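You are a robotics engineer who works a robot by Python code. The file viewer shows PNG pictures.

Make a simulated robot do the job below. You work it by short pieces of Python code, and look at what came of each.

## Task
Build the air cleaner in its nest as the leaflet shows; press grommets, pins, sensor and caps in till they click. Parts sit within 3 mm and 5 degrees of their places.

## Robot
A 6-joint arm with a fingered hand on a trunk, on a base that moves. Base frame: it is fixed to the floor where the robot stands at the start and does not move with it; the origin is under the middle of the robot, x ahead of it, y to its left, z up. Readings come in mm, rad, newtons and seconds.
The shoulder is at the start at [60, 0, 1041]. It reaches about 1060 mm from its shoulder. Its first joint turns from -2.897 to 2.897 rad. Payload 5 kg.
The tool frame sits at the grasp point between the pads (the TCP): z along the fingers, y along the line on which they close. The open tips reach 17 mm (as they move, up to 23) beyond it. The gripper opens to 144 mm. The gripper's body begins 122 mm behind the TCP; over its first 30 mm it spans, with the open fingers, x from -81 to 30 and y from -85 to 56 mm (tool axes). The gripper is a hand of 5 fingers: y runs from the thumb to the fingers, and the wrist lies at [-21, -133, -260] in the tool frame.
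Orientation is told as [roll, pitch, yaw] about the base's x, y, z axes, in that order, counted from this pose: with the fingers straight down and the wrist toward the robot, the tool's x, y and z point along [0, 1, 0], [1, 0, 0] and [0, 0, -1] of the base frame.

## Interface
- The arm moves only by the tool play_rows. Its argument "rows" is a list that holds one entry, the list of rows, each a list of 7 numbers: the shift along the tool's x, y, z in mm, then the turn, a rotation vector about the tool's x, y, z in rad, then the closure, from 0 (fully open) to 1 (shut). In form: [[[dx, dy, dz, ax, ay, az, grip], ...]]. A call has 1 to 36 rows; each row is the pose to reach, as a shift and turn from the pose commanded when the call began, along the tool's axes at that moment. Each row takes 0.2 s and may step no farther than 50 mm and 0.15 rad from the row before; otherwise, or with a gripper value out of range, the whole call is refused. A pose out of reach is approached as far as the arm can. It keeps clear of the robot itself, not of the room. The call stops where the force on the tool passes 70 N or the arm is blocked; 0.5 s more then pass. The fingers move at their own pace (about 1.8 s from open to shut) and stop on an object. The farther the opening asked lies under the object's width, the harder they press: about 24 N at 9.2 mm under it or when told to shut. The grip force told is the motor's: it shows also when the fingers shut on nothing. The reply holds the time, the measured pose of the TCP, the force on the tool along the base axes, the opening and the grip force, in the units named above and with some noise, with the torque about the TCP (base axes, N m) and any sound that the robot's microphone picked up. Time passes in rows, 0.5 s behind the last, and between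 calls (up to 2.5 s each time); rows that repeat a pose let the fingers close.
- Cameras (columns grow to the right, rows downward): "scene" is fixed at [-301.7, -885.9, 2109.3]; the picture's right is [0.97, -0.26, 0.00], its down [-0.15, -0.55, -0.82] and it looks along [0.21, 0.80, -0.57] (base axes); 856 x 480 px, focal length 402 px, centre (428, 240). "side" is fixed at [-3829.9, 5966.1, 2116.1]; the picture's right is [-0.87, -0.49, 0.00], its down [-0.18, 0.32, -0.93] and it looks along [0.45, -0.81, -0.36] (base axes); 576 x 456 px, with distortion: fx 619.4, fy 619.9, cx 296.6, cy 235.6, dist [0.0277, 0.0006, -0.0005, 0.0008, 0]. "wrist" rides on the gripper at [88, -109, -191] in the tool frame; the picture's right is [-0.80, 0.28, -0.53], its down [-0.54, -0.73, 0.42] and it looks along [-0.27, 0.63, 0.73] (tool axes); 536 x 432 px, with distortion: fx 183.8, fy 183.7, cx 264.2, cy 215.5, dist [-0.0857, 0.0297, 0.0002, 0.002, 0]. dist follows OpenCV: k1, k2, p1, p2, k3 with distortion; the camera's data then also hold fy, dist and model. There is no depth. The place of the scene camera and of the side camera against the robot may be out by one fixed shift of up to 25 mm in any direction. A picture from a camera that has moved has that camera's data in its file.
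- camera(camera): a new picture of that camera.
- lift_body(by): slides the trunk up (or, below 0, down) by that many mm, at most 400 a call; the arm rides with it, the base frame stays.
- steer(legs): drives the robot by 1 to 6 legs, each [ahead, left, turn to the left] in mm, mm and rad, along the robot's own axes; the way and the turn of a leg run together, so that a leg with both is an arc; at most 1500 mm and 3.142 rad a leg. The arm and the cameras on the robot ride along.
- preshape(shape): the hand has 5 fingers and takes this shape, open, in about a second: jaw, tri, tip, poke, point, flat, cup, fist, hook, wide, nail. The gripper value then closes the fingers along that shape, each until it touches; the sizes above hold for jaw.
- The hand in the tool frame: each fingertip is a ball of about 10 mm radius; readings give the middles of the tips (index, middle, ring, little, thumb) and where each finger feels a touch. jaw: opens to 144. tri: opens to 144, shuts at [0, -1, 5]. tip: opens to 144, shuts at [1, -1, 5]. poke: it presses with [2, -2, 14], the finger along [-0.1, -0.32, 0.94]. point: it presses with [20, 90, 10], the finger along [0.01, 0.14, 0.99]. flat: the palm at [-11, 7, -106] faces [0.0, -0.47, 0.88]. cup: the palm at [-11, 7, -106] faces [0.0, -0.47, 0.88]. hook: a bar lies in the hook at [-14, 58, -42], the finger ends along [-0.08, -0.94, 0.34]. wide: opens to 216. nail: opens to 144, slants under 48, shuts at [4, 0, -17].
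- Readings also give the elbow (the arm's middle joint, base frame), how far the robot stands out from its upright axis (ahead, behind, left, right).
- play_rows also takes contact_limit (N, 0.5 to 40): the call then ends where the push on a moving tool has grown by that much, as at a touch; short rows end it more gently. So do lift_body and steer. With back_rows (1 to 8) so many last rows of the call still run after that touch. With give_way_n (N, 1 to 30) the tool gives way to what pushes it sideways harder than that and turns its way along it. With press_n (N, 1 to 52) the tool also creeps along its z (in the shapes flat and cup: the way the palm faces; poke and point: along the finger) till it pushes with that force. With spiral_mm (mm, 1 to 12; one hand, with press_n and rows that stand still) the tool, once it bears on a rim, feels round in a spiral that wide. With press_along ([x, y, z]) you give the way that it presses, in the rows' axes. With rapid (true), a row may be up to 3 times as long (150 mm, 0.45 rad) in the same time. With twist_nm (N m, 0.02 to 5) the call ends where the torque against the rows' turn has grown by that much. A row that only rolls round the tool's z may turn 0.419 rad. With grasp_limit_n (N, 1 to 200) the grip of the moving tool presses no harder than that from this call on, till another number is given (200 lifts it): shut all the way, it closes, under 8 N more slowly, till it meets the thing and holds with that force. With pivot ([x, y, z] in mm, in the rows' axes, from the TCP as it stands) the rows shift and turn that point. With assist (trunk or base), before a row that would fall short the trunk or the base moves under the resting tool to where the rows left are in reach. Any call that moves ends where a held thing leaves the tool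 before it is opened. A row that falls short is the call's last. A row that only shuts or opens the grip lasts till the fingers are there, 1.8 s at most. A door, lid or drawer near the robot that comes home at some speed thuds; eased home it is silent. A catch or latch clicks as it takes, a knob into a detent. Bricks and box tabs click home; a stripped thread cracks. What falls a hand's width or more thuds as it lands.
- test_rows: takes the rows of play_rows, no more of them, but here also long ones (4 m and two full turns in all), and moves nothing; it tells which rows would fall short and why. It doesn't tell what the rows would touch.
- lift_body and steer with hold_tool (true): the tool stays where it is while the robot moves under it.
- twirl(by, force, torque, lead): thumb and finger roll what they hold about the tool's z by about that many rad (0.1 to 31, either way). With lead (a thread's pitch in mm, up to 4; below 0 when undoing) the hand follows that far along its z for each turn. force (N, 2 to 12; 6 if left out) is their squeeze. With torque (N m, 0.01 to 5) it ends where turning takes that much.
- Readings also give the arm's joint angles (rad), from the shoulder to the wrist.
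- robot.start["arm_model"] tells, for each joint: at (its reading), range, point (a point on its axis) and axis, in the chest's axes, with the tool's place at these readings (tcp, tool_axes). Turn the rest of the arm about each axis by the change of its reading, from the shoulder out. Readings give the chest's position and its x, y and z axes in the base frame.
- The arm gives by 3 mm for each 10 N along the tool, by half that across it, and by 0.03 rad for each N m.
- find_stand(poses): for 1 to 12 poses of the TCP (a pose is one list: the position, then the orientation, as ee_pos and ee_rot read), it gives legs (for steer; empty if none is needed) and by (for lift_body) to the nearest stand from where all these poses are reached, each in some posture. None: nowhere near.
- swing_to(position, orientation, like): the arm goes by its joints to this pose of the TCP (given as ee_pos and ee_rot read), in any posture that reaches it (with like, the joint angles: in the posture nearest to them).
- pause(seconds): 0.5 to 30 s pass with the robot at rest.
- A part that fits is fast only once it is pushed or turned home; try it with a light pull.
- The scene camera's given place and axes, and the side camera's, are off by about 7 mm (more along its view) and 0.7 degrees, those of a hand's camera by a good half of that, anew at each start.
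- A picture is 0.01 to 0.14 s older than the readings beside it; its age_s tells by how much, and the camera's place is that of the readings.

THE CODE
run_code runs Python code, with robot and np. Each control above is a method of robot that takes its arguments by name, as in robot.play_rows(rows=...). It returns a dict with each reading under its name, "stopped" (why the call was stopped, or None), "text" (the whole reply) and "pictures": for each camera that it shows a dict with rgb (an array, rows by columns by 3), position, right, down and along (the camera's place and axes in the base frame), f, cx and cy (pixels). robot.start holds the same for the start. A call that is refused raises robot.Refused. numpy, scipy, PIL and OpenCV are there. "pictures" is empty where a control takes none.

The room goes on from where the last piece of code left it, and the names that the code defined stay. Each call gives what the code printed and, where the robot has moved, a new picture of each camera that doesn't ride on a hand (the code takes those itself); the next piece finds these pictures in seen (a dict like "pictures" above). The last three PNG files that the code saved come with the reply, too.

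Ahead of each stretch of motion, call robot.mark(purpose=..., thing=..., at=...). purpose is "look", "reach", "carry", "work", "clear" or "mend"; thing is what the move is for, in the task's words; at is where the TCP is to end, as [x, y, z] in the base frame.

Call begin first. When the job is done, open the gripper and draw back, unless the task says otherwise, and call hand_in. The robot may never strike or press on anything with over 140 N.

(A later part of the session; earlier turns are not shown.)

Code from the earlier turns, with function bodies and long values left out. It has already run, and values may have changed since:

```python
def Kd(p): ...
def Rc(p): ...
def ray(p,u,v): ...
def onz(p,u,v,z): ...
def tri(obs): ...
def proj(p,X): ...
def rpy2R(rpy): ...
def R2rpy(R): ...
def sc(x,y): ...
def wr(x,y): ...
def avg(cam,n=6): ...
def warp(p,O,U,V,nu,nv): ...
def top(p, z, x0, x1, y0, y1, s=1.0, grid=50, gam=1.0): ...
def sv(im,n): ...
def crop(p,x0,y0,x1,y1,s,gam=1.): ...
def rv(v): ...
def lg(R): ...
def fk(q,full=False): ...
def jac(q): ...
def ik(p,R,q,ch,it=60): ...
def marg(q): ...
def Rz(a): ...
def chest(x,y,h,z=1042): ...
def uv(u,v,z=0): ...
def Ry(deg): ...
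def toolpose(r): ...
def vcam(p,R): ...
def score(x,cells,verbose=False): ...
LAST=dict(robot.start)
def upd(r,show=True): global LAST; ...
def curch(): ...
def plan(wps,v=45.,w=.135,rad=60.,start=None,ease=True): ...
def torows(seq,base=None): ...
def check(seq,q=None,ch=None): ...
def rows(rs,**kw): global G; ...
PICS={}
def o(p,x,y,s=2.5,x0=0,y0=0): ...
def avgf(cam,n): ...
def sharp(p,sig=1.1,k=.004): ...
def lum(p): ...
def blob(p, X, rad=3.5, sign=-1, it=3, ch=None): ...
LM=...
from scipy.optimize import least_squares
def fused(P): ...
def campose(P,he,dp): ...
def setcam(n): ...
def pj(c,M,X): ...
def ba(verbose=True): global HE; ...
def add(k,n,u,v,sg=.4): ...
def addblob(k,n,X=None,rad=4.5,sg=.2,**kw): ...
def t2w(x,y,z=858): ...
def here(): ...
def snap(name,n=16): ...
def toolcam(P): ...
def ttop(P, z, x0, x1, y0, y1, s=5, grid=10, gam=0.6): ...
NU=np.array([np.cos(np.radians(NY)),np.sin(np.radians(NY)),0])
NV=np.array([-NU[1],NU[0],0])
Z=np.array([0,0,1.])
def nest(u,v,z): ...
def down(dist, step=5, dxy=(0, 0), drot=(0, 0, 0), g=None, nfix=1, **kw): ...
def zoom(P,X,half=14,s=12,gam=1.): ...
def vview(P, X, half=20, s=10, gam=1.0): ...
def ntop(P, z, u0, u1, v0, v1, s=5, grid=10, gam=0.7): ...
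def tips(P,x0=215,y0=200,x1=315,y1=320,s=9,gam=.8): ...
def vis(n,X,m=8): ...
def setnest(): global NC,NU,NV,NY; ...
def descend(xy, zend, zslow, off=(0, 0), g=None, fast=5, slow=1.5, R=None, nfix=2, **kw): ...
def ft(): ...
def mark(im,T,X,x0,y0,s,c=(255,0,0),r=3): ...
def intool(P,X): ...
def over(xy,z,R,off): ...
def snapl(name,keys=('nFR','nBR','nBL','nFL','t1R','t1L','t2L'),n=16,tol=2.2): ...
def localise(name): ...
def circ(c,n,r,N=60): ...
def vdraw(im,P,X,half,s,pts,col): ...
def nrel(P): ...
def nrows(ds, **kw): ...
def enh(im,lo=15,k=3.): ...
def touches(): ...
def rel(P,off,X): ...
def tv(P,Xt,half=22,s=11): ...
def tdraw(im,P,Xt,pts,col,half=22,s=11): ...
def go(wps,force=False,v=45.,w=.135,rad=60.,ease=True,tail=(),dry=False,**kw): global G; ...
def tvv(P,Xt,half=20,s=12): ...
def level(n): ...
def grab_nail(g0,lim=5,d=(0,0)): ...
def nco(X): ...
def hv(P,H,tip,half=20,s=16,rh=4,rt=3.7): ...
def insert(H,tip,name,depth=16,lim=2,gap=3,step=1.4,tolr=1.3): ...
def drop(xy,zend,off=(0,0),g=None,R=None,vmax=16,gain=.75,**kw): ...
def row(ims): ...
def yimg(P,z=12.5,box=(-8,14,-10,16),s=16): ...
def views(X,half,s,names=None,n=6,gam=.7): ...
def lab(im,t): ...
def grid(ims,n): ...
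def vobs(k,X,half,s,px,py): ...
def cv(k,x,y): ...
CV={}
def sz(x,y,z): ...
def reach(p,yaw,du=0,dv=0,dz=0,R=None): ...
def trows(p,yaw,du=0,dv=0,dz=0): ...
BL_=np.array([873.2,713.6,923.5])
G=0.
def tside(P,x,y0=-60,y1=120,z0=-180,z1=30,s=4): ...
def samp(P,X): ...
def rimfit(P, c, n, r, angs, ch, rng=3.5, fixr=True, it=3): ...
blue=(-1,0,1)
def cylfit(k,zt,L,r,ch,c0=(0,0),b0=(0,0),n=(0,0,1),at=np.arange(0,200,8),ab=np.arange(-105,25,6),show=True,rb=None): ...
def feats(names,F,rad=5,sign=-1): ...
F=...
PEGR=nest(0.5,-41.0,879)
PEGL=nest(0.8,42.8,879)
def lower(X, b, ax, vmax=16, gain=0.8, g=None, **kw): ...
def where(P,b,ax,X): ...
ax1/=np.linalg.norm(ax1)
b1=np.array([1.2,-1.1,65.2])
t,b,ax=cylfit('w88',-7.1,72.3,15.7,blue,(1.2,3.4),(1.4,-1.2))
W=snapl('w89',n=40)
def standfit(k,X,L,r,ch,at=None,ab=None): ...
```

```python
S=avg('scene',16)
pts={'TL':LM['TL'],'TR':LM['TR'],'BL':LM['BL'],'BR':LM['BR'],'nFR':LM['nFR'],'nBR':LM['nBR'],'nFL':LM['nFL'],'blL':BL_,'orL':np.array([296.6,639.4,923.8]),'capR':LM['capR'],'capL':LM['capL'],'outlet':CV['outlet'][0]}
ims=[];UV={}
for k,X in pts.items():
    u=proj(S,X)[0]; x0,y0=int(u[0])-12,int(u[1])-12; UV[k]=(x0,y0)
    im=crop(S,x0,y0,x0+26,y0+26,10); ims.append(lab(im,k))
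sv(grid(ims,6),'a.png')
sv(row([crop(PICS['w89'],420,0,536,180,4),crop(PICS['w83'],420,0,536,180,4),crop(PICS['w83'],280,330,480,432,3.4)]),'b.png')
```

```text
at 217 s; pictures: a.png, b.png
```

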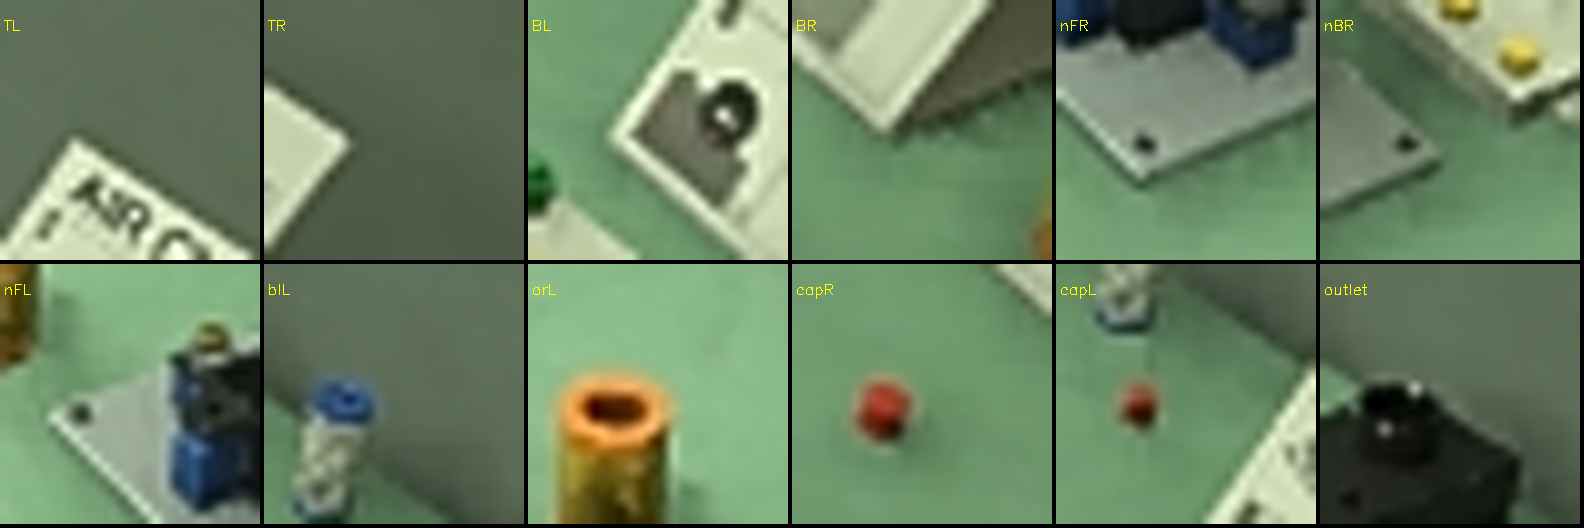

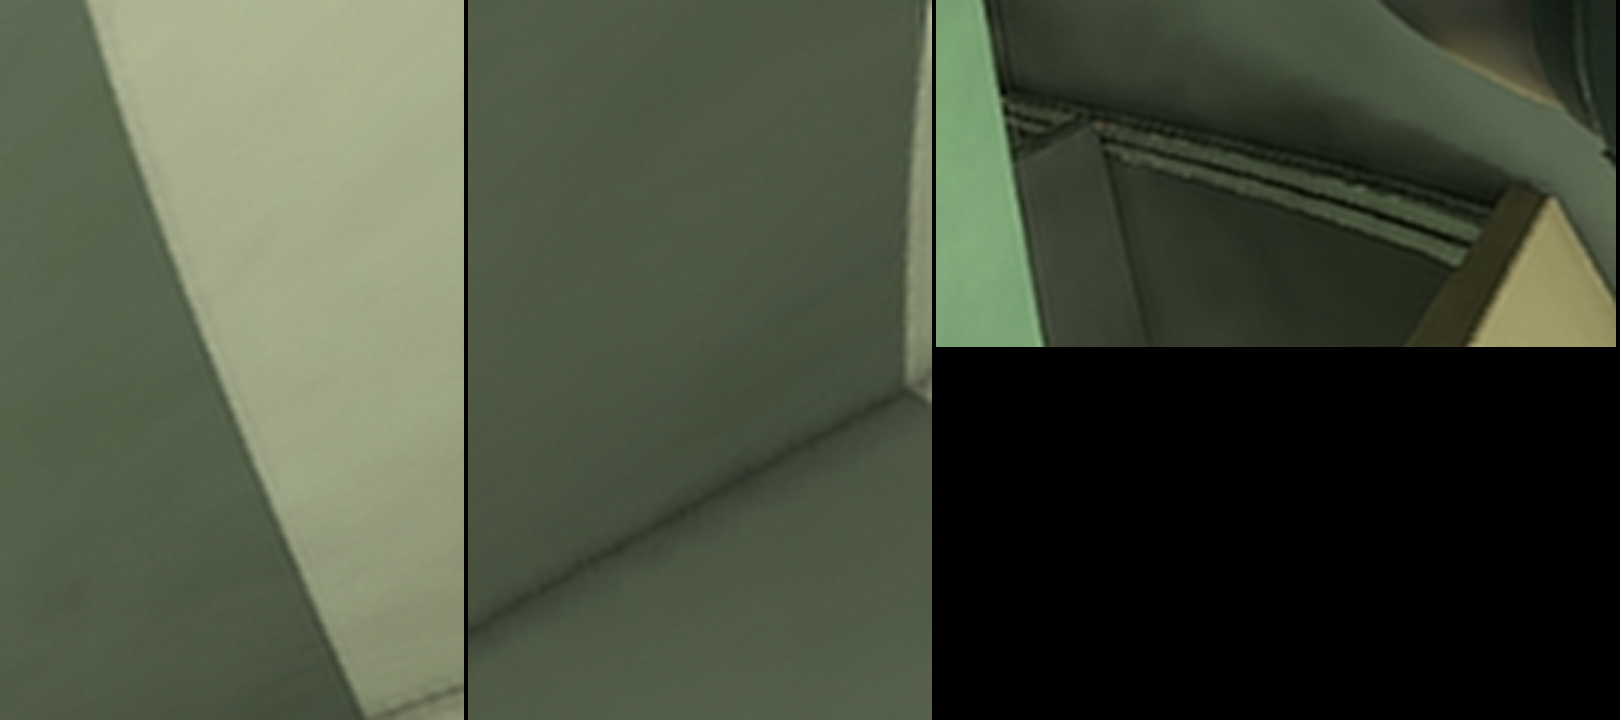

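```python
meas={'TL':(74,137),'TR':(353,143),'BL':(607,135),'BR':(888,134),'nFR':(1145,144),'nBR':(1407,144),'nFL':(81,413),'blL':(346,398),'orL':(615,406),'capR':(883,410),'capL':(1139,407)}
O=[];Xs=[]
for i,k in enumerate(pts):
    if k in meas:
        x,y=meas[k]; O.append((UV[k][0]+(x-264*(i%6)+.5)/10-.5,UV[k][1]+(y-264*(i//6)+.5)/10-.5)); Xs.append(pts[k])
O=np.array(O);Xs=np.array(Xs)
def scam(x):
    q=dict(S); q['position']=np.array(S['position'])+x[:3]; M=rv(x[3:]*1e-3)
    for k in('right','down','along'): q[k]=M@np.array(S[k])
    return q
s=least_squares(lambda x:np.r_[x/[15,15,15,10,10,10],((proj(scam(x),Xs)-O)/.25).ravel()],np.zeros(6)); print(s.x,np.round(s.fun[6:]*.25,2))
SX=s.x; SC=scam(SX)
def sz(x,y,z): return nco(onz(SC,560+(x+.5)/5-.5,300+(y+.5)/5-.5,z))
print('table corners',sz(716,170,851),sz(104,540,851),sz(470,0,851)); print('wall floor',sz(400,705,0),sz(588,897,0))
g=S['rgb'].astype(float).mean(2); L=[]
for x in (480,560,640,720,800,850):
    col=g[:,x]; y0=int(130+(x-480)*.36); seg=col[y0-25:y0+25]; d=np.diff(seg); j=d.argmin(); w=d[j-1:j+2]; y=y0-25+.5+(w*np.arange(j-1,j+2)).sum()/w.sum(); L.append((SC,x,y))
L+=[o(PICS['w89'],x,y,4,420,0) for x,y in((85,0),(215,370),(365,715))]+[o(PICS['w83'],x-468,y,4,420,0) for x,y in((922,20),(906,380))]
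for u in (555,570,585):
    zs=[]
    for P,a,b_ in L:
        o_,r_=ray(P,a,b_); tt=(u-nco(o_)[0])/(r_@NU); zs.append((o_+tt*r_)[2])
    print(u,np.round(zs))
```

```text
[ -1.16  16.48  -6.12   0.33  -5.18 -15.25] [ 0.47  0.34  0.04 -0.34  0.37  0.33 -0.28  0.38 -0.12 -0.12 -0.22 -0.16  0.13 -0.04 -0.13 -0.12 -0.06  0.42 -0.01 -0.24 -0.16 -0.41]
table corners [ 547.54 -649.49  851.  ] [-151.34 -651.84  851.  ] [ 549.74 -418.5   851.  ]
wall floor [ 562.19 -633.82    0.  ] [ 558.12 -854.05    0.  ]
Traceback (most recent call last):
  File "code123", line 17, in <module>
    col=g[:,x]; y0=int(130+(x-480)*.36); seg=col[y0-25:y0+25]; d=np.diff(seg); j=d.argmin(); w=d[j-1:j+2]; y=y0-25+.5+(w*np.arange(j-1,j+2)).sum()/w.sum(); L.append((SC,x,y))
                                                                                                                       ~^~~~~~~~~~~~~~~~~~~
ValueError: operands could not be broadcast together with shapes (0,) (3,)
at 217 s; pictures: none, as the robot has not moved
```

```python
def Rr(yaw,roll): 
    # lean the wrist toward the tool's -x by roll degrees
    R=Ry(yaw)@rv(np.array([0,np.radians(roll),0])); return R
R=Rr(-42,15); print('z axis',R[:,2],'x',R[:,0], 'wrist',nco(BL_+R@[-21,-133,-260]))
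def trowsR(p,R,du=0,dv=0,dz=0):
    base=here(); seq=[(np.array(p,float)-du*NU-dv*NV-dz*Z,R,G)]
    return robot.test_rows(rows=[torows(seq,base)])['text'][:70].replace('\n',' ')
for du,dv,dz in ((105,45,87),(105,30,70),(115,30,87)):
    print('stand',du,dv,dz)
    for nm,p,R in (('blL',(873,714,917),Rr(-42,15)),('blL up',(873,714,965),Rr(-42,15)),('blL up2',(860,710,1000),Rr(-42,15)),('orR',(839,-42,915),Ry(-25)),('orR up',(839,-42,965),Ry(-25)),('pegL',nest(1,42,1000),Rr(-42,15)),('pegL',nest(1,42,930),Rr(-42,15)),('pegL',nest(1,42,930),Rr(-60,15)),('pegR',nest(1,-41,1020),Ry(-45)),('pegR',nest(1,-41,930),Ry(-45)),('orL',(297,639,915),Ry(-40)),('orL',(297,639,1020),Ry(-40))):
        q,e,s,m=reach(p,0,du,dv,dz,R); print('  ',nm,np.round(q,2),'e %.3f s %.2f m %.2f'%(e,s,m),trowsR(p,R,du,dv,dz))
```

```text
z axis [ 0.17  0.19 -0.97] x [0.65 0.72 0.26] wrist [ 345.96  227.42 1169.21]
stand 105 45 87
   blL [-0.28  0.98  0.    0.78 -0.97  1.2   1.27] e 0.000 s 0.18 m 0.75 every row is in reach fingertips at the last pose, as now bent (base f
   blL up [-0.29  0.97  0.    0.69 -0.97  1.31  1.16] e 0.000 s 0.15 m 0.65 every row is in reach fingertips at the last pose, as now bent (base f
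   blL up2 [-0.29  0.9   0.    0.73 -0.98  1.34  1.13] e 0.000 s 0.16 m 0.70 every row is in reach fingertips at the last pose, as now bent (base f
   orR [ 0.79  0.98  0.    0.76 -0.14  0.88 -0.39] e 0.000 s 0.18 m 0.73 every row is in reach fingertips at the last pose, as now bent (base f
   orR up [ 0.79  0.97  0.    0.65 -0.19  1.02 -0.41] e 0.000 s 0.15 m 0.62 every row is in reach fingertips at the last pose, as now bent (base f
   pegL [-0.4  -0.64  0.    2.56 -1.04  1.14  1.5 ] e 0.000 s 0.28 m 0.01 would fall short: row 1 (row 1: the arm would meet the robot's body; s
   pegL [-0.4  -0.53  0.    2.68 -1.11  0.95  1.77] e 0.000 s 0.27 m -0.11 would fall short: row 1 (row 1: joint 3 at its end (1 is at the should
   pegL [-0.51 -0.38  0.    2.57 -1.16  1.23  2.02] e 0.000 s 0.37 m -0.01 every row is in reach fingertips at the last pose, as now bent (base f
   pegR [-0.17 -0.51  0.    2.39 -1.04  1.3   1.11] e 0.000 s 0.35 m 0.17 every row is in reach fingertips at the last pose, as now bent (base f
   pegR [-0.17 -0.39  0.    2.55 -1.08  1.05  1.4 ] e 0.000 s 0.33 m 0.02 every row is in reach fingertips at the last pose, as now bent (base f
   orL [-1.06 -0.1   0.    2.34 -1.05  1.51  1.86] e 0.000 s 0.47 m 0.23 every row is in reach fingertips at the last pose, as now bent (base f
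   orL [-1.06 -0.24  0.    2.19 -1.16  1.83  1.56] e 0.000 s 0.46 m 0.38 every row is in reach fingertips at the last pose, as now bent (base f
stand 105 30 70
   blL [-0.3   1.    0.    0.71 -0.98  1.27  1.22] e 0.000 s 0.16 m 0.67 every row is in reach fingertips at the last pose, as now bent (base f
   blL up [-0.3   1.01  0.    0.58 -0.99  1.39  1.1 ] e 0.000 s 0.12 m 0.55 every row is in reach fingertips at the last pose, as now bent (base f
   blL up2 [-0.31  0.94  0.    0.63 -1.    1.42  1.08] e 0.000 s 0.13 m 0.59 every row is in reach fingertips at the last pose, as now bent (base f
   orR [ 0.77  0.92  0.    0.83 -0.15  0.88 -0.36] e 0.000 s 0.20 m 0.79 every row is in reach fingertips at the last pose, as now bent (base f
   orR up [ 0.77  0.91  0.    0.72 -0.2   1.02 -0.39] e 0.000 s 0.16 m 0.68 every row is in reach fingertips at the last pose, as now bent (base f
   pegL [-0.46 -0.63  0.    2.51 -1.06  1.23  1.5 ] e 0.000 s 0.30 m 0.06 would fall short: row 1 (row 1: the arm would meet the robot's body; s
   pegL [-0.46 -0.54  0.    2.64 -1.11  1.04  1.74] e 0.000 s 0.29 m -0.07 would fall short: row 1 (row 1: joint 3 at its end (1 is at the should
   pegL [-0.56 -0.38  0.    2.53 -1.16  1.3   1.99] e 0.000 s 0.39 m 0.04 every row is in reach fingertips at the last pose, as now bent (base f
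   pegR [-0.23 -0.51  0.    2.35 -1.06  1.38  1.1 ] e 0.000 s 0.36 m 0.22 every row is in reach fingertips at the last pose, as now bent (base f
   pegR [-0.23 -0.41  0.    2.51 -1.08  1.14  1.37] e 0.000 s 0.35 m 0.05 every row is in reach fingertips at the last pose, as now bent (base f
   orL [-1.08 -0.09  0.    2.28 -1.06  1.57  1.82] e 0.000 s 0.47 m 0.28 every row is in reach fingertips at the last pose, as now bent (base f
   orL [-1.08 -0.21  0.    2.12 -1.18  1.89  1.52] e 0.000 s 0.44 m 0.44 every row is in reach fingertips at the last pose, as now bent (base f
stand 115 30 87
   blL [-0.31  0.96  0.    0.82 -0.99  1.2   1.3 ] e 0.000 s 0.19 m 0.79 every row is in reach fingertips at the last pose, as now bent (base f
   blL up [-0.31  0.94  0.    0.74 -0.99  1.3   1.2 ] e 0.000 s 0.17 m 0.70 every row is in reach fingertips at the last pose, as now bent (base f
   blL up2 [-0.31  0.87  0.    0.77 -0.99  1.34  1.17] e 0.000 s 0.18 m 0.74 every row is in reach fingertips at the last pose, as now bent (base f
   orR [ 0.78  0.89  0.    0.91 -0.11  0.81 -0.37] e 0.000 s 0.22 m 0.88 every row is in reach fingertips at the last pose, as now bent (base f
   orR up [ 0.78  0.87  0.    0.82 -0.16  0.94 -0.39] e 0.000 s 0.20 m 0.79 every row is in reach fingertips at the last pose, as now bent (base f
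   pegL [-0.49 -0.65  0.    2.56 -1.07  1.21  1.55] e 0.000 s 0.29 m 0.00 would fall short: row 1 (row 1: the arm would meet the robot's body; s
   pegL [-0.49 -0.54  0.    2.68 -1.13  1.02  1.81] e 0.000 s 0.28 m -0.12 would fall short: row 1 (row 1: joint 3 at its end (1 is at the should
   pegL [-0.58 -0.38  0.    2.57 -1.16  1.28  2.05] e 0.000 s 0.38 m -0.01 every row is in reach fingertips at the last pose, as now bent (base f
   pegR [-0.24 -0.53  0.    2.41 -1.06  1.35  1.14] e 0.000 s 0.35 m 0.16 every row is in reach fingertips at the last pose, as now bent (base f
   pegR [-0.24 -0.42  0.    2.56 -1.09  1.11  1.43] e 0.000 s 0.34 m 0.00 every row is in reach fingertips at the last pose, as now bent (base f
   orL [-1.1  -0.08  0.    2.31 -1.04  1.54  1.87] e 0.000 s 0.47 m 0.25 every row is in reach fingertips at the last pose, as now bent (base f
   orL [-1.1  -0.21  0.    2.16 -1.15  1.85  1.58] e 0.000 s 0.45 m 0.40 every row is in reach fingertips at the last pose, as now bent (base f
at 217 s; pictures: scene, side
```

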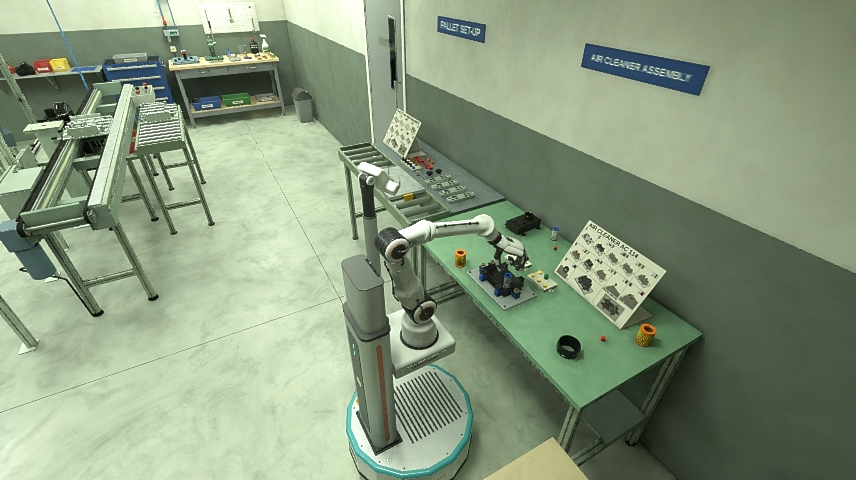

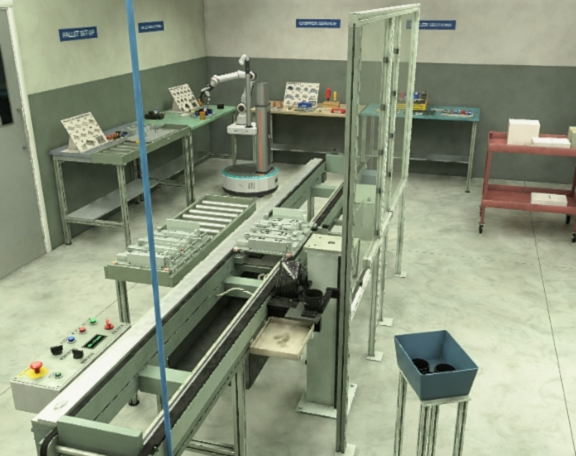

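```python
du,dv,dz=102,30,72
for nm,p,R in (('blL',(873,714,917),Rr(-42,15)),('blL up',(873,714,965),Rr(-42,15)),('pegL',nest(1,42,1000),Rr(-115,15)),('pegL',nest(1,42,930),Rr(-115,15)),('pegL',nest(1,42,1020),Ry(-120)),('pegL',nest(1,42,930),Ry(-120)),('pegR',nest(1,-41,930),Ry(-50)),('orL',(297,639,915),Ry(-110)),('orL',(297,639,1020),Ry(-110))):
    q,e,s,m=reach(p,0,du,dv,dz,R); print('  ',nm,np.round(q,2),'e %.3f s %.2f m %.2f'%(e,s,m),trowsR(p,R,du,dv,dz))
robot.mark(purpose="reach", thing="safety element (left)", at=[873,714,917])
upd(robot.lift_body(by=72))
upd(robot.steer(legs=[[103,28,0]]))
print(LAST['robot x, y, heading'],LAST['chest position'],nco([*LAST['robot x, y, heading'][:2],0]))
W=snapl('w90',n=20); sv(W['rgb'],'a.png')
```

```text
blL [-0.3   1.02  0.    0.68 -0.98  1.28  1.21] e 0.000 s 0.15 m 0.65 every row is in reach fingertips at the last pose, as now bent (base f
   blL up [-0.3   1.03  0.    0.55 -0.99  1.4   1.09] e 0.000 s 0.11 m 0.52 every row is in reach fingertips at the last pose, as now bent (base f
   pegL [-0.49 -0.03  0.    2.03 -1.14  2.07  2.21] e 0.000 s 0.40 m 0.54 every row is in reach fingertips at the last pose, as now bent (base f
   pegL [-0.49  0.06  0.    2.12 -1.02  1.84  2.4 ] e 0.000 s 0.43 m 0.44 every row is in reach fingertips at the last pose, as now bent (base f
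   pegL [-0.34  0.05  0.    1.86 -1.12  2.29  1.85] e 0.000 s 0.34 m 0.57 every row is in reach fingertips at the last pose, as now bent (base f
   pegL [-0.34  0.13  0.    1.99 -0.92  1.97  2.1 ] e 0.000 s 0.40 m 0.58 every row is in reach fingertips at the last pose, as now bent (base f
   pegR [-0.24 -0.36  0.    2.48 -1.09  1.2   1.45] e 0.000 s 0.37 m 0.08 every row is in reach fingertips at the last pose, as now bent (base f
   orL [-0.81  0.21  0.    1.94 -0.76  2.01  2.34] e 0.000 s 0.39 m 0.63 every row is in reach fingertips at the last pose, as now bent (base f
   orL [-0.81  0.1   0.    1.79 -1.02  2.41  2.06] e 0.000 s 0.30 m 0.45 every row is in reach fingertips at the last pose, as now bent (base f
t 218.3 p [ 435.1  396.2 1056.6] rpy [-0.4  -3.72 -4.81] F [-0.3, -0.9, 0.3] w 50.8 gf 0.0 stop None | 
t 219.7 p [ 528.7  450.1 1056.8] rpy [-0.4  -3.72 -4.7 ] F [0.2, -0.1, -0.6] w 50.8 gf 0.1 stop None | 
[30.6, 340.2, 0.243] [29.3, 343.3, 1024.2] [-410.74   -6.48    0.  ]
w90 ['nFR', 'nBL', 't1R', 't1L', 't2L'] [ 528.53  449.92 1057.85] [-0.42 -3.75 -4.66]
at 220 s; pictures: scene, side, a.png
```

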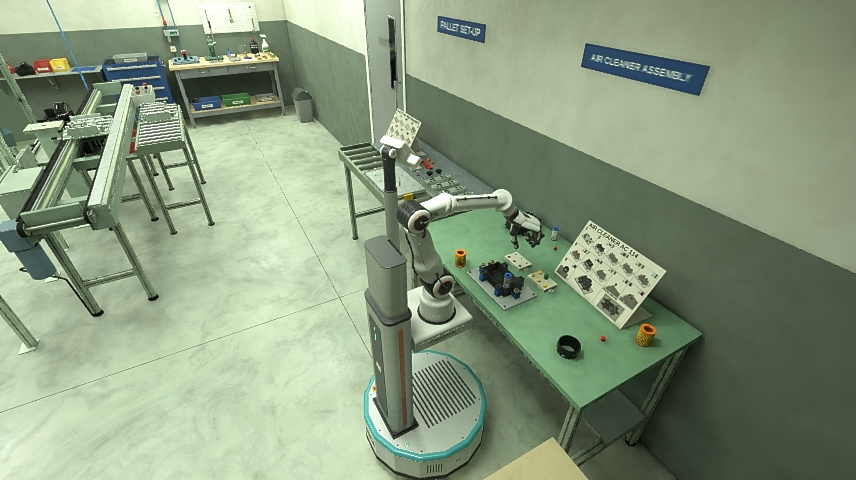

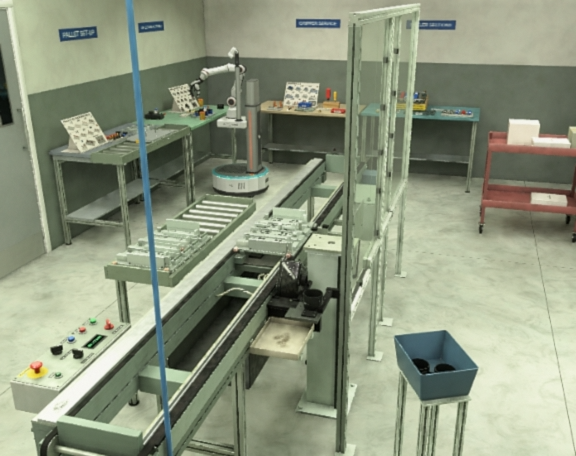

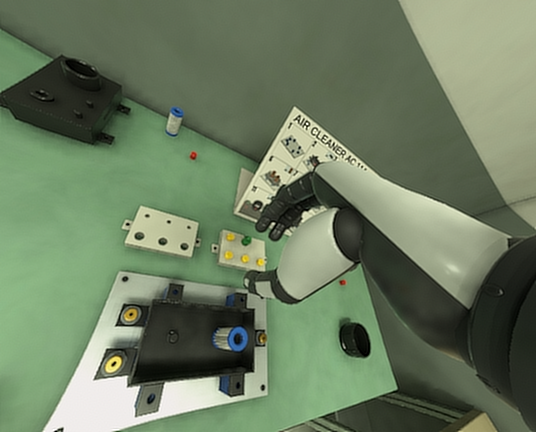

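```python
R=Rr(-45,15)
pe=np.r_[BL_[:2],962]-8*NU
go([(nest(260,125,1020),Rr(-25,8),.64),(nest(420,168,975),R,.64),(pe,R,.64)],v=45)
W=snapl('w91',n=40)
t,b=standfit('w91',BL_,72.3,15.7,blue); print(t,b)
sv(W['rgb'],'a.png'); sv(top(W,923.5,820,930,660,770,6,10),'b.png')
S2=avg('scene',12); sv(crop(S2,490,160,620,260,8),'c.png')
```

```text
rows 12 maxerr 0.0001 minsv 0.12 minmarg 0.39 maxdq 0.24 qend [-0.31  1.01  0.    0.59 -1.03  1.43  1.15]
t 223.3 p [864.9 711.9 962.2] rpy [ 14.73   0.06 -45.09] F [-0.5, -0.3, -0.8] w 50.8 gf 0.1 stop None | joints allow a turn about the tool's z of: [0.0, -0.873]
w91 ['t2L'] [865.91 711.02 962.16] [ 14.81  -0.02 -45.01]
w91 top [493.45 168.99 923.5 ] (15.7, 0.3) bot [493.38 169.19 851.2 ] (15.7, 0.43)
[872.59 713.57 923.5 ] [872.47 713.74 851.2 ]
at 223 s; pictures: scene, side, a.png, b.png, c.png
```

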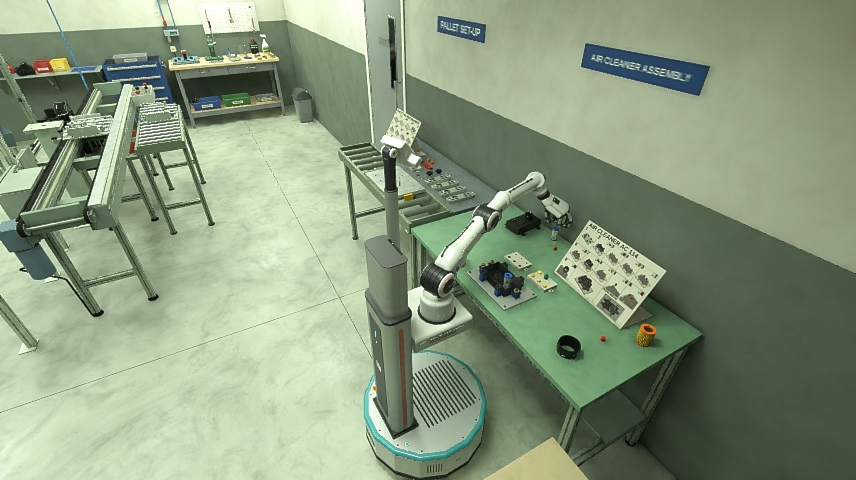

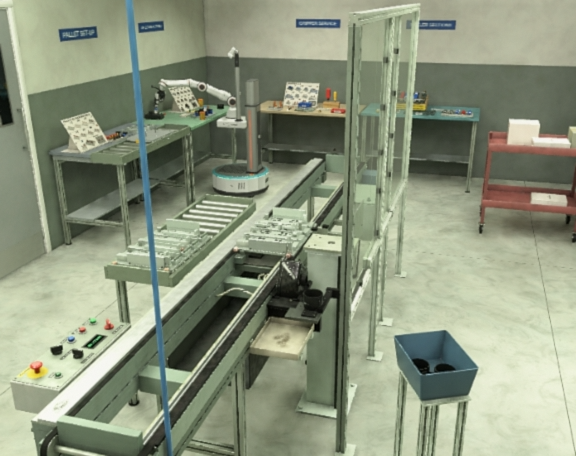

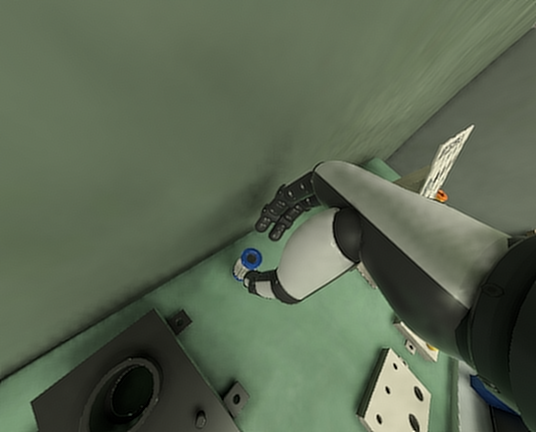

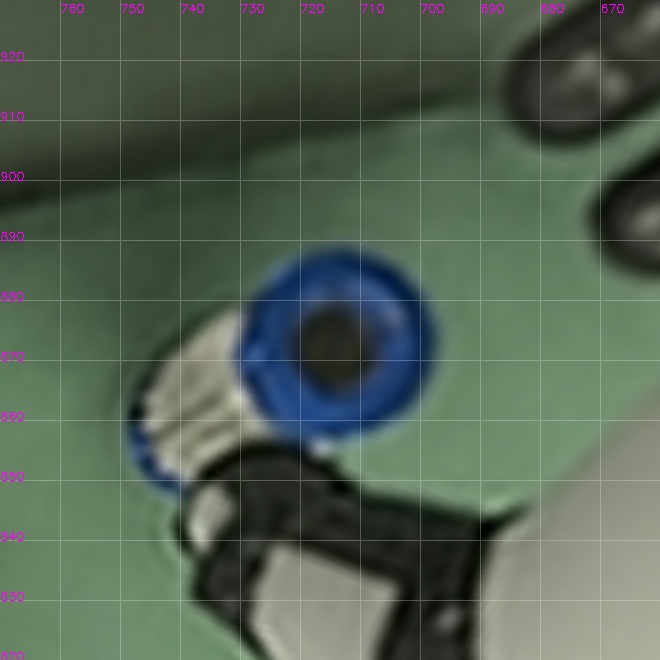

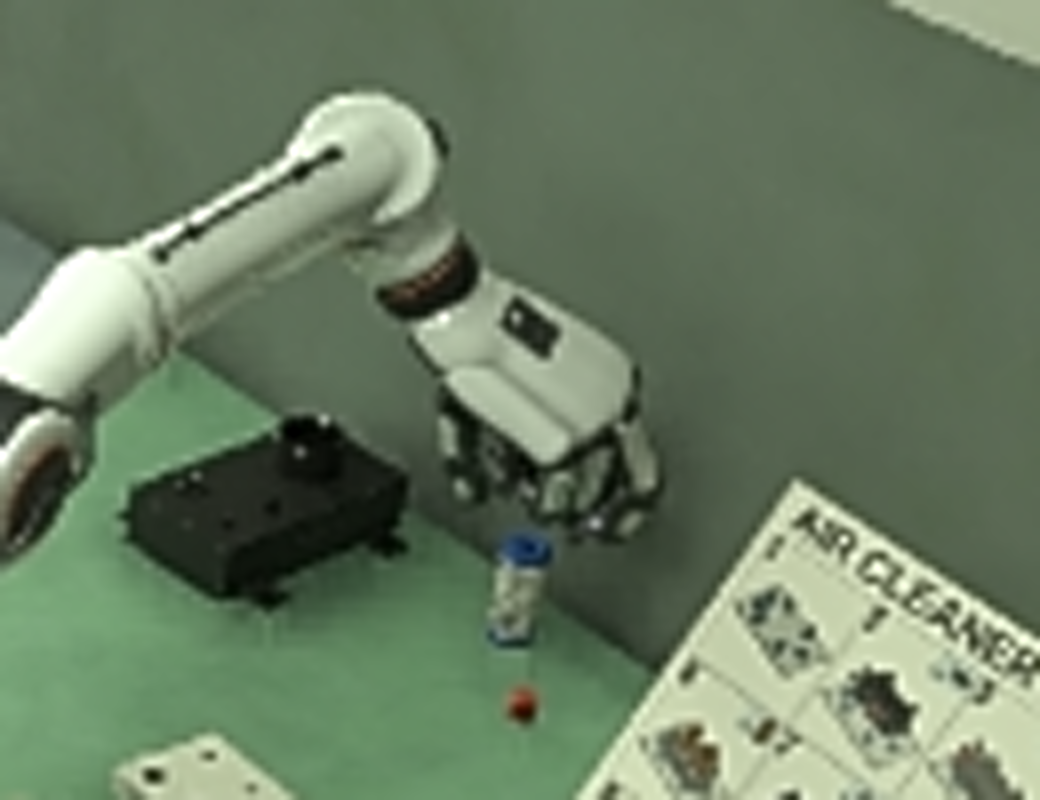

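```python
def moveto(X,b,Rt=None,g=None,vmax=16,gain=.8,klat=1.7,n=None,**kw):
    p,R=here(); g=G if g is None else g; Rt=R if Rt is None else Rt; b=np.array(b,float)
    dr=lg(R.T@Rt); B0=p+R@b; d=np.array(X)-B0; D=d[2]; d[2]=0
    nd=np.linalg.norm(d); d*=max(gain,1-.6/max(nd,1e-6))
    n=n or max(3,int(np.ceil(abs(D)*1.5/vmax))); t=np.arange(1,n+1)/n; s=3*t**2-2*t**3; k=np.minimum(1,t*klat)
    rs=[]
    for a,c in zip(k,s):
        Rk=R@rv(dr*a); pk=B0+d*a+Z*D*c-Rk@b; rs.append([*(R.T@(pk-p)),*(dr*a),g])
    print('corr',d[:2],'turn',np.degrees(dr),'rows',n)
    return rows(rs,**kw)
BL_=np.array([872.5,713.6,923.5]); gc=np.array([0.3,2.0,4.5])
Rt_=Rr(-45,15)@rv(np.array([np.radians(-2),0,0]))
moveto([*BL_[:2],910.5],gc,Rt_,g=.65,vmax=15,klat=2)
W=snapl('w92',n=30)
t,b=standfit('w92',BL_,72.3,15.7,blue); print(intool(W,[*t[:2],910.5]),LAST['fingertips'])
sv(top(W,923.5,820,930,660,770,6,10),'b.png')
```

```text
corr [3.66 2.63] turn [-1.98  0.19  0.  ] rows 5
t 224.7 p [870.  715.5 914.4] rpy [ 15.01  -1.78 -45.49] F [-0.1, 0.6, -0.1] w 50.3 gf 0.0 stop None | joints allow a turn about the tool's z of: [0.0, -0.873]
w92 [] [869.34 715.23 913.95] [ 15.02  -1.82 -45.44]
w92 top [493.84 168.51 923.5 ] (15.7, 0.43) bot [491.09 170.03 851.2 ] (15.7, 0.79)
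[0.26 3.96 3.77] [[12.2, 35.5, 4.3], [-12.0, 35.1, 5.0], [-34.8, -10.1, -78.5], [-51.6, -11.9, -88.0], [0.4, -37.3, 4.8]]
at 225 s; pictures: scene, side, b.png
```

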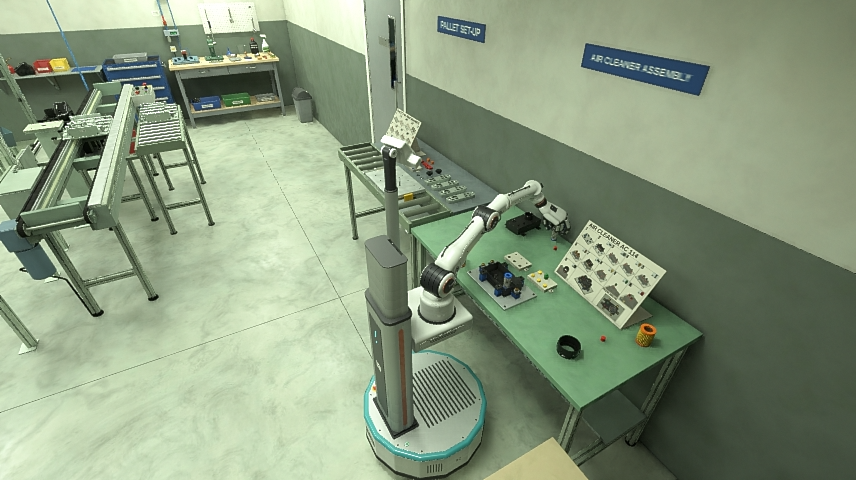

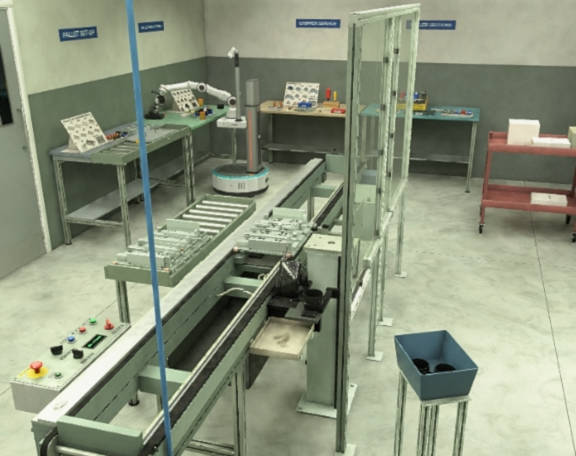

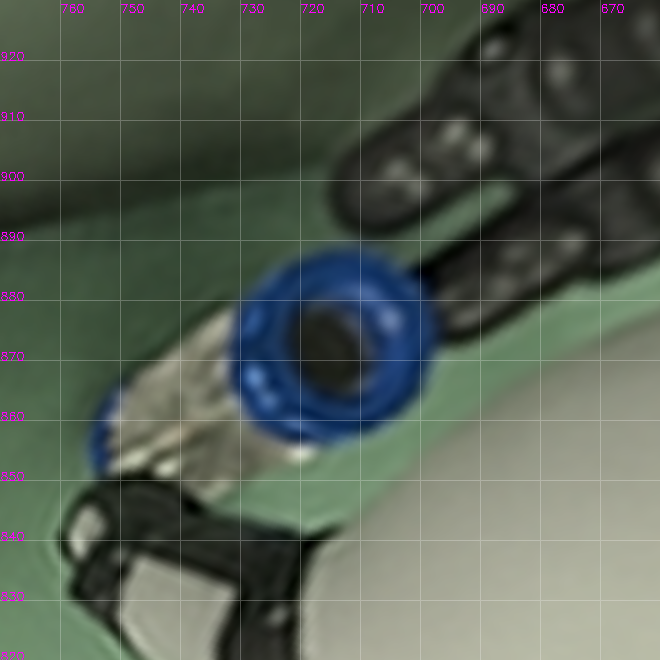

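```python
r=rows([[0,1.2,0,0,0,0,.69],[0,1.2,0,0,0,0,.73],[0,1.2,0,0,0,0,.77],[0,1.2,0,0,0,0,1.]],grasp_limit_n=12)
print(LAST['fingertips'])
W=snapl('w93',n=30)
t,b=standfit('w93',BL_,72.3,15.7,blue,ab=np.arange(-80,-30,5)); print(intool(W,t),intool(W,b))
sv(top(W,923.5,820,930,660,770,6,10),'b.png')
```

```text
t 227.4 p [869.4 714.1 913. ] rpy [ 15.01  -1.78 -45.49] F [-0.5, 0.2, -0.2] w 23.5 gf 11.9 stop None | mean force: [-0.22, 0.1, 0.09] / touch: [[9.4, 16.4, 4.5], [-7.3, 15.1, 6.7], -, -, [0.1, -13.5, 4.2]] / joints allow a turn about the tool's z of: [0.0, -0.873]
[[13.0, 22.9, 6.0], [-12.1, 20.7, 5.1], [-34.8, -9.3, -85.0], [-50.3, -10.2, -94.4], [-0.2, -22.2, 4.2]]
w93 [] [868.94 713.28 913.79] [ 15.    -1.83 -45.45]
w93 top [493.97 168.5  923.5 ] (15.7, 0.44) bot [496.2  168.77 851.2 ] (15.7, 0.17)
[ 5.37  3.36 -8.51] [-11.36   1.99  61.85]
at 227 s; pictures: scene, side, b.png
```

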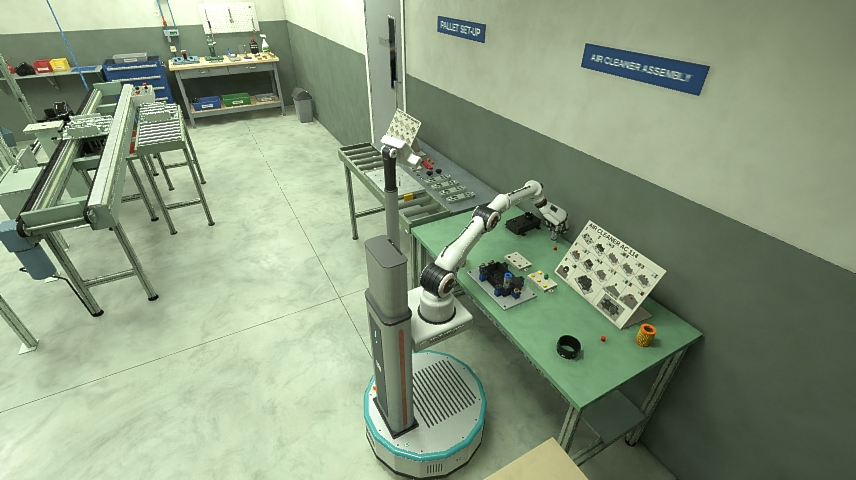

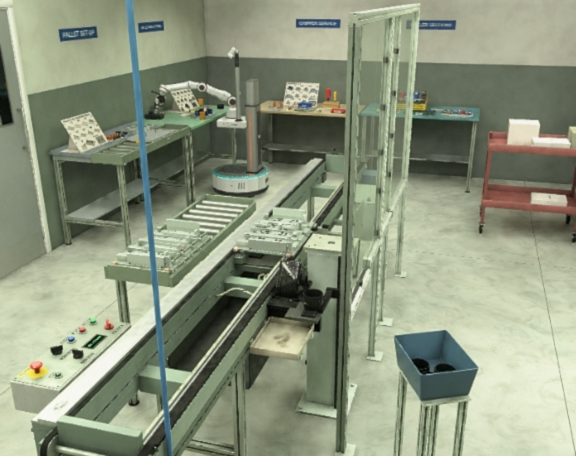

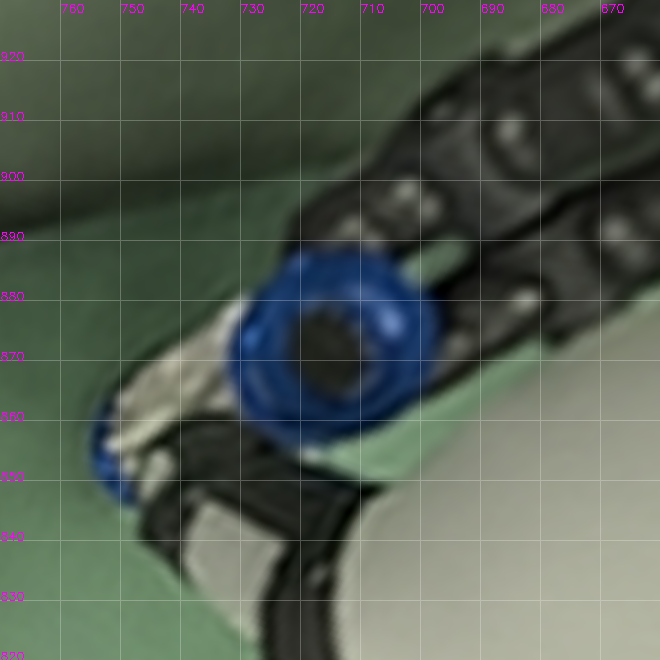

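```python
t2=np.array([5.4,3.4,-8.5]); b2=np.array([-12.,2.,61.7]); ax2=(b2-t2)/np.linalg.norm(b2-t2)
robot.mark(purpose="carry", thing="safety element (left)", at=[float(PEGL[0]),float(PEGL[1]),931])
p,R=here()
Rz=lambda d:rv(np.array([0,0,np.radians(d)]))
Re=Rz(-68)@R
pe=PEGL+[0,0,48]-Re@b2
go([(p+[0,0,40]-6*NU,R,1),(nest(400,160,990),Rz(-8)@R,1),(nest(90,66,1004),Rz(-62)@R,1),(pe,Re,1)],v=45,rad=40)
print(LAST['fingertips'])
W=snapl('w94',n=50)
sv(W['rgb'],'b.png'); sv(ntop(W,927,-50,50,-10,90,9,5),'a.png')
```

```text
rows 14 maxerr 0.0001 minsv 0.16 minmarg 0.52 maxdq 0.18 qend [-0.52 -0.01  0.    2.04 -1.15  2.08  2.21]
t 231.3 p [420.6 487.6 988.3] rpy [  15.01   -1.89 -113.45] F [-0.2, 0.2, -0.4] w 22.9 gf 11.8 stop None | touch: [[9.9, 16.1, 4.7], [-8.0, 14.6, 5.5], -, -, [0.3, -14.1, 3.1]] / joints allow a turn about the tool's z of: [1.222, -1.571]
[[12.9, 21.7, 5.8], [-12.1, 20.7, 5.1], [-36.2, -5.8, -93.0], [-52.6, -7.9, -100.4], [-0.2, -22.2, 4.2]]
w94 ['nFR', 'nBR', 'nBL', 'nFL', 't1R', 't2L'] [419.48 487.54 988.42] [  15.01   -1.89 -113.51]
at 231 s; pictures: scene, side, b.png, a.png
```

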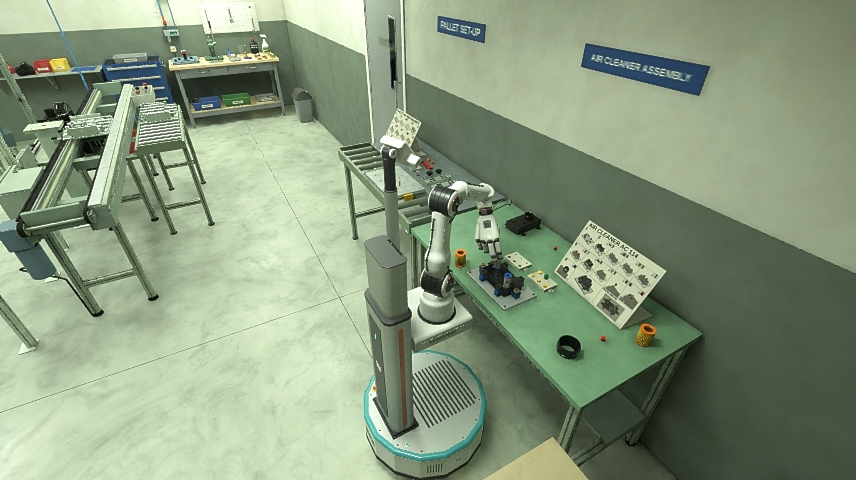

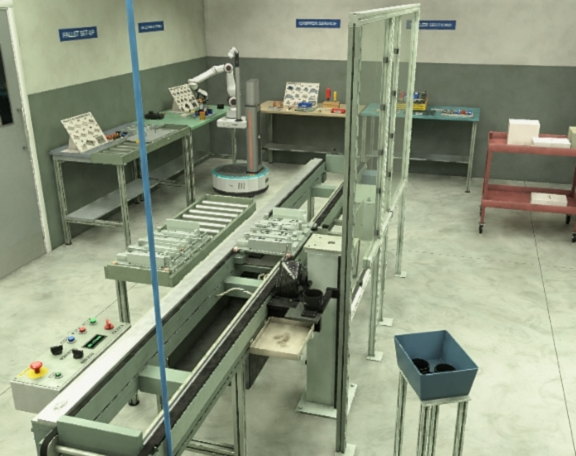

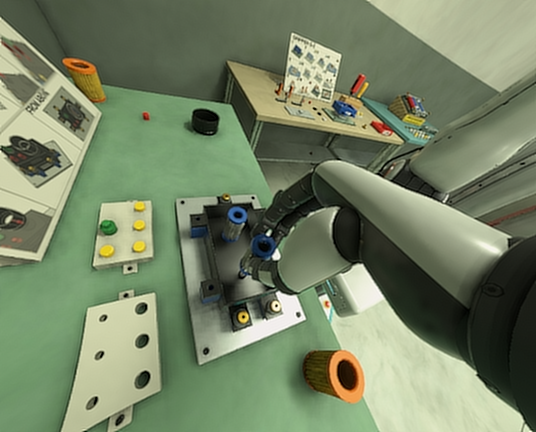

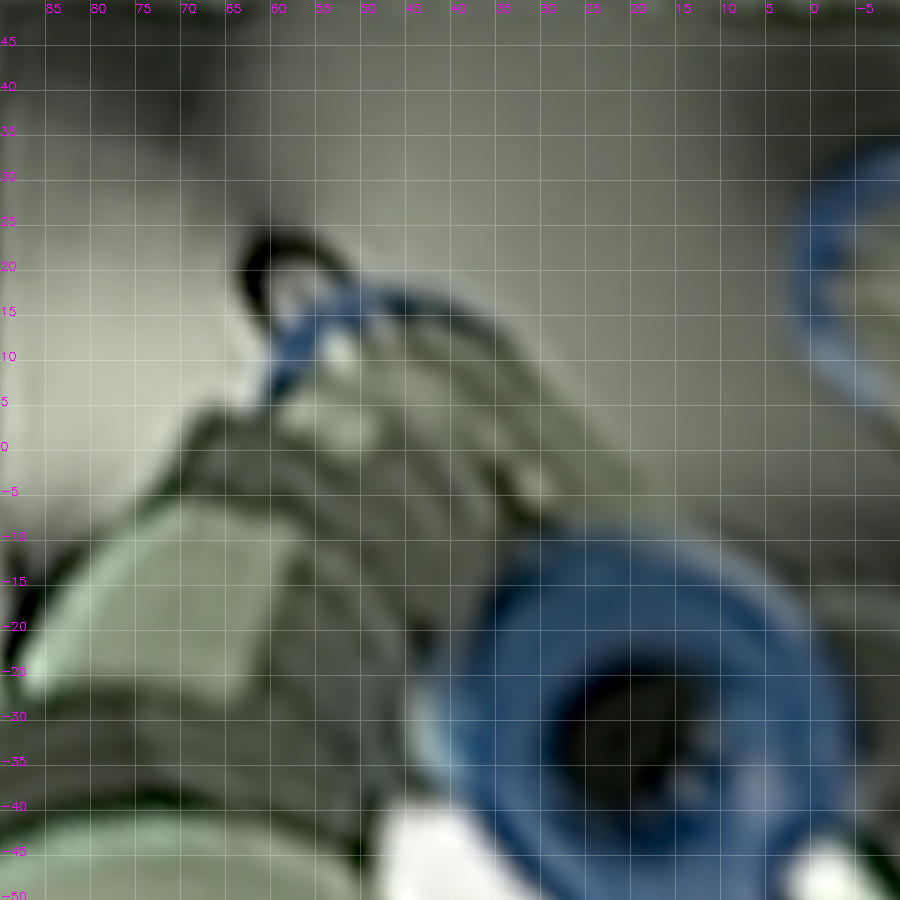

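```python
def heldfit(k,t,b,r,ch,ab,at=np.arange(-100,101,8),rb=None):
    P=PICS[k]; Tw=P['tcp']+P['R']@t; Bw=P['tcp']+P['R']@b; L=np.linalg.norm(b-t)
    d=P['position']-Tw; a0=np.degrees(np.arctan2(d[1],d[0]))
    for it in range(2):
        n=(Tw-Bw)/np.linalg.norm(Tw-Bw)
        ft_=rimfit(P,Tw,n,r,a0+180+at,ch,3.5-it*1.5); fb=rimfit(P,Bw,n,rb or r,a0+ab,ch,3.5-it*1.5); Tw,Bw=ft_[0],fb[0]
    t,b=intool(P,Tw),intool(P,Bw); ax=(b-t)/np.linalg.norm(b-t)
    print(k,'top',nco(Tw),ft_[2],'bot',nco(Bw),fb[2],'tool',t,b); return t,b,ax
t,b,ax=heldfit('w94',t2,b2,15.7,blue,np.arange(-50,26,5))
standfit('w94',[*PEGR[:2],939.7],72.3,15.7,blue)
feats(['w94'],{k:F[k] for k in('sLN','sLF','sR')},3.5)
org=(1,-.3,-.7)
tL,_=standfit('w94',[296.6,639.4,923.8],72.5,28.5,org)
tR,_=standfit('w94',[838.7,-42.4,923.8],72.5,28.5,org); print(tR)
tR,_=standfit('w83',[838.7,-42.4,923.8],72.5,28.5,org); print(tR)
sv(row([ntop(W,879,-20,20,20,62,12,5,.5),vview(W,[495,5,870],70,4,.6),vview(PICS['w83'],[495,5,870],70,4,.6)]),'a.png')
```

```text
w94 top [  1.94  45.69 998.14] 0.52 bot [  2.97  46.14 925.78] 0.14 tool [ 5.55  3.45 -8.46] [-12.63   0.1   61.5 ]
w94 top [ -0.48 -43.56 939.7 ] (15.7, 0.32) bot [  1.94 -40.98 867.4 ] (15.7, 0.39)
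  sLN w94 [-26.33 112.48 909.3 ] 222
  sLF w94 [ 27.43 107.5  909.3 ] 142
  sR w94 [  -0.6  -110.12  909.3 ] 86
w94 top [-85.39 226.96 923.8 ] (28.5, 0.25) bot [-85.63 227.29 851.3 ] (28.5, 0.27)
w94 top [ 291.26 -564.63  923.8 ] (28.5, 0.28) bot [ 286.78 -560.95  851.3 ] (28.5, 0.78)
[839.7  -46.69 923.8 ]
w83 top [ 292.76 -558.51  923.8 ] (28.5, 0.27) bot [ 291.45 -557.47  851.3 ] (28.5, 0.35)
[839.79 -40.39 923.8 ]
at 231 s; pictures: a.png
```

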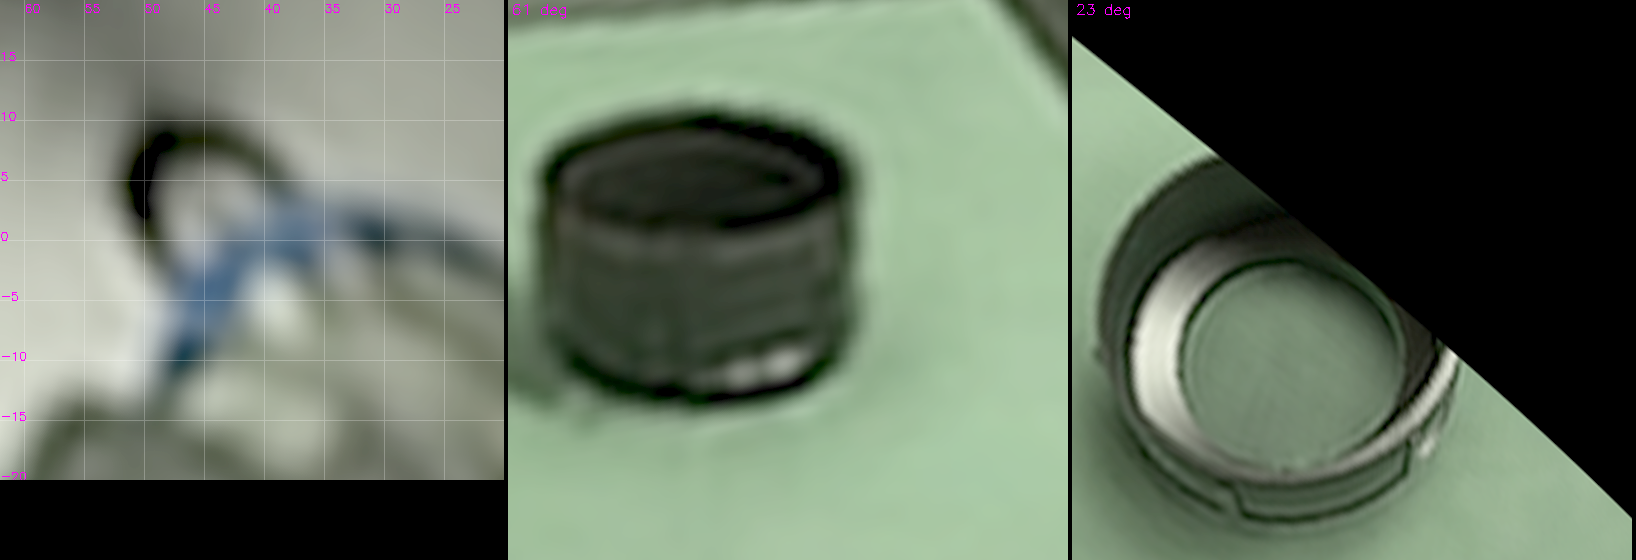

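```python
t2=t; b2=np.array([-12.6,0.5,61.5]); ax2=(b2-t2)/np.linalg.norm(b2-t2)
PEGL=nest(0.9,42.7,879)
r=lower(PEGL+[0,0,6],b2,ax2)
W=snapl('w95',n=40)
t,b,ax=heldfit('w95',t2,b2,15.7,blue,np.arange(-50,26,5)); where(W,b,ax,PEGL)
sv(ntop(W,885,-40,30,10,80,11,5,.6),'a.png')
```

```text
corr [-0.93 -2.87] turn [-0.43 -0.46 -0.13] rows 4
t 232.5 p [420.1 484.6 947.4] rpy [  14.78   -2.18 -113.56] F [0.2, -0.9, -0.9] w 23.5 gf 12.1 stop None | touch: [[8.5, 15.6, 4.3], [-7.1, 14.0, 6.3], -, -, [0.4, -13.9, 4.9]] / joints allow a turn about the tool's z of: [1.047, -1.396]
w95 ['nBR', 'nBL', 'nFL', 't1R', 't2L'] [418.49 484.71 947.88] [  14.83   -2.15 -113.55]
w95 top [ -0.75  43.48 957.58] 0.27 bot [  3.79  42.55 885.3 ] 0.07 tool [ 4.47  3.88 -8.7 ] [-9.93 -0.78 62.13]
off [ 2.89 -0.15  6.3 ] lean [ 3.59 -0.74]
at 232 s; pictures: scene, side, a.png
```

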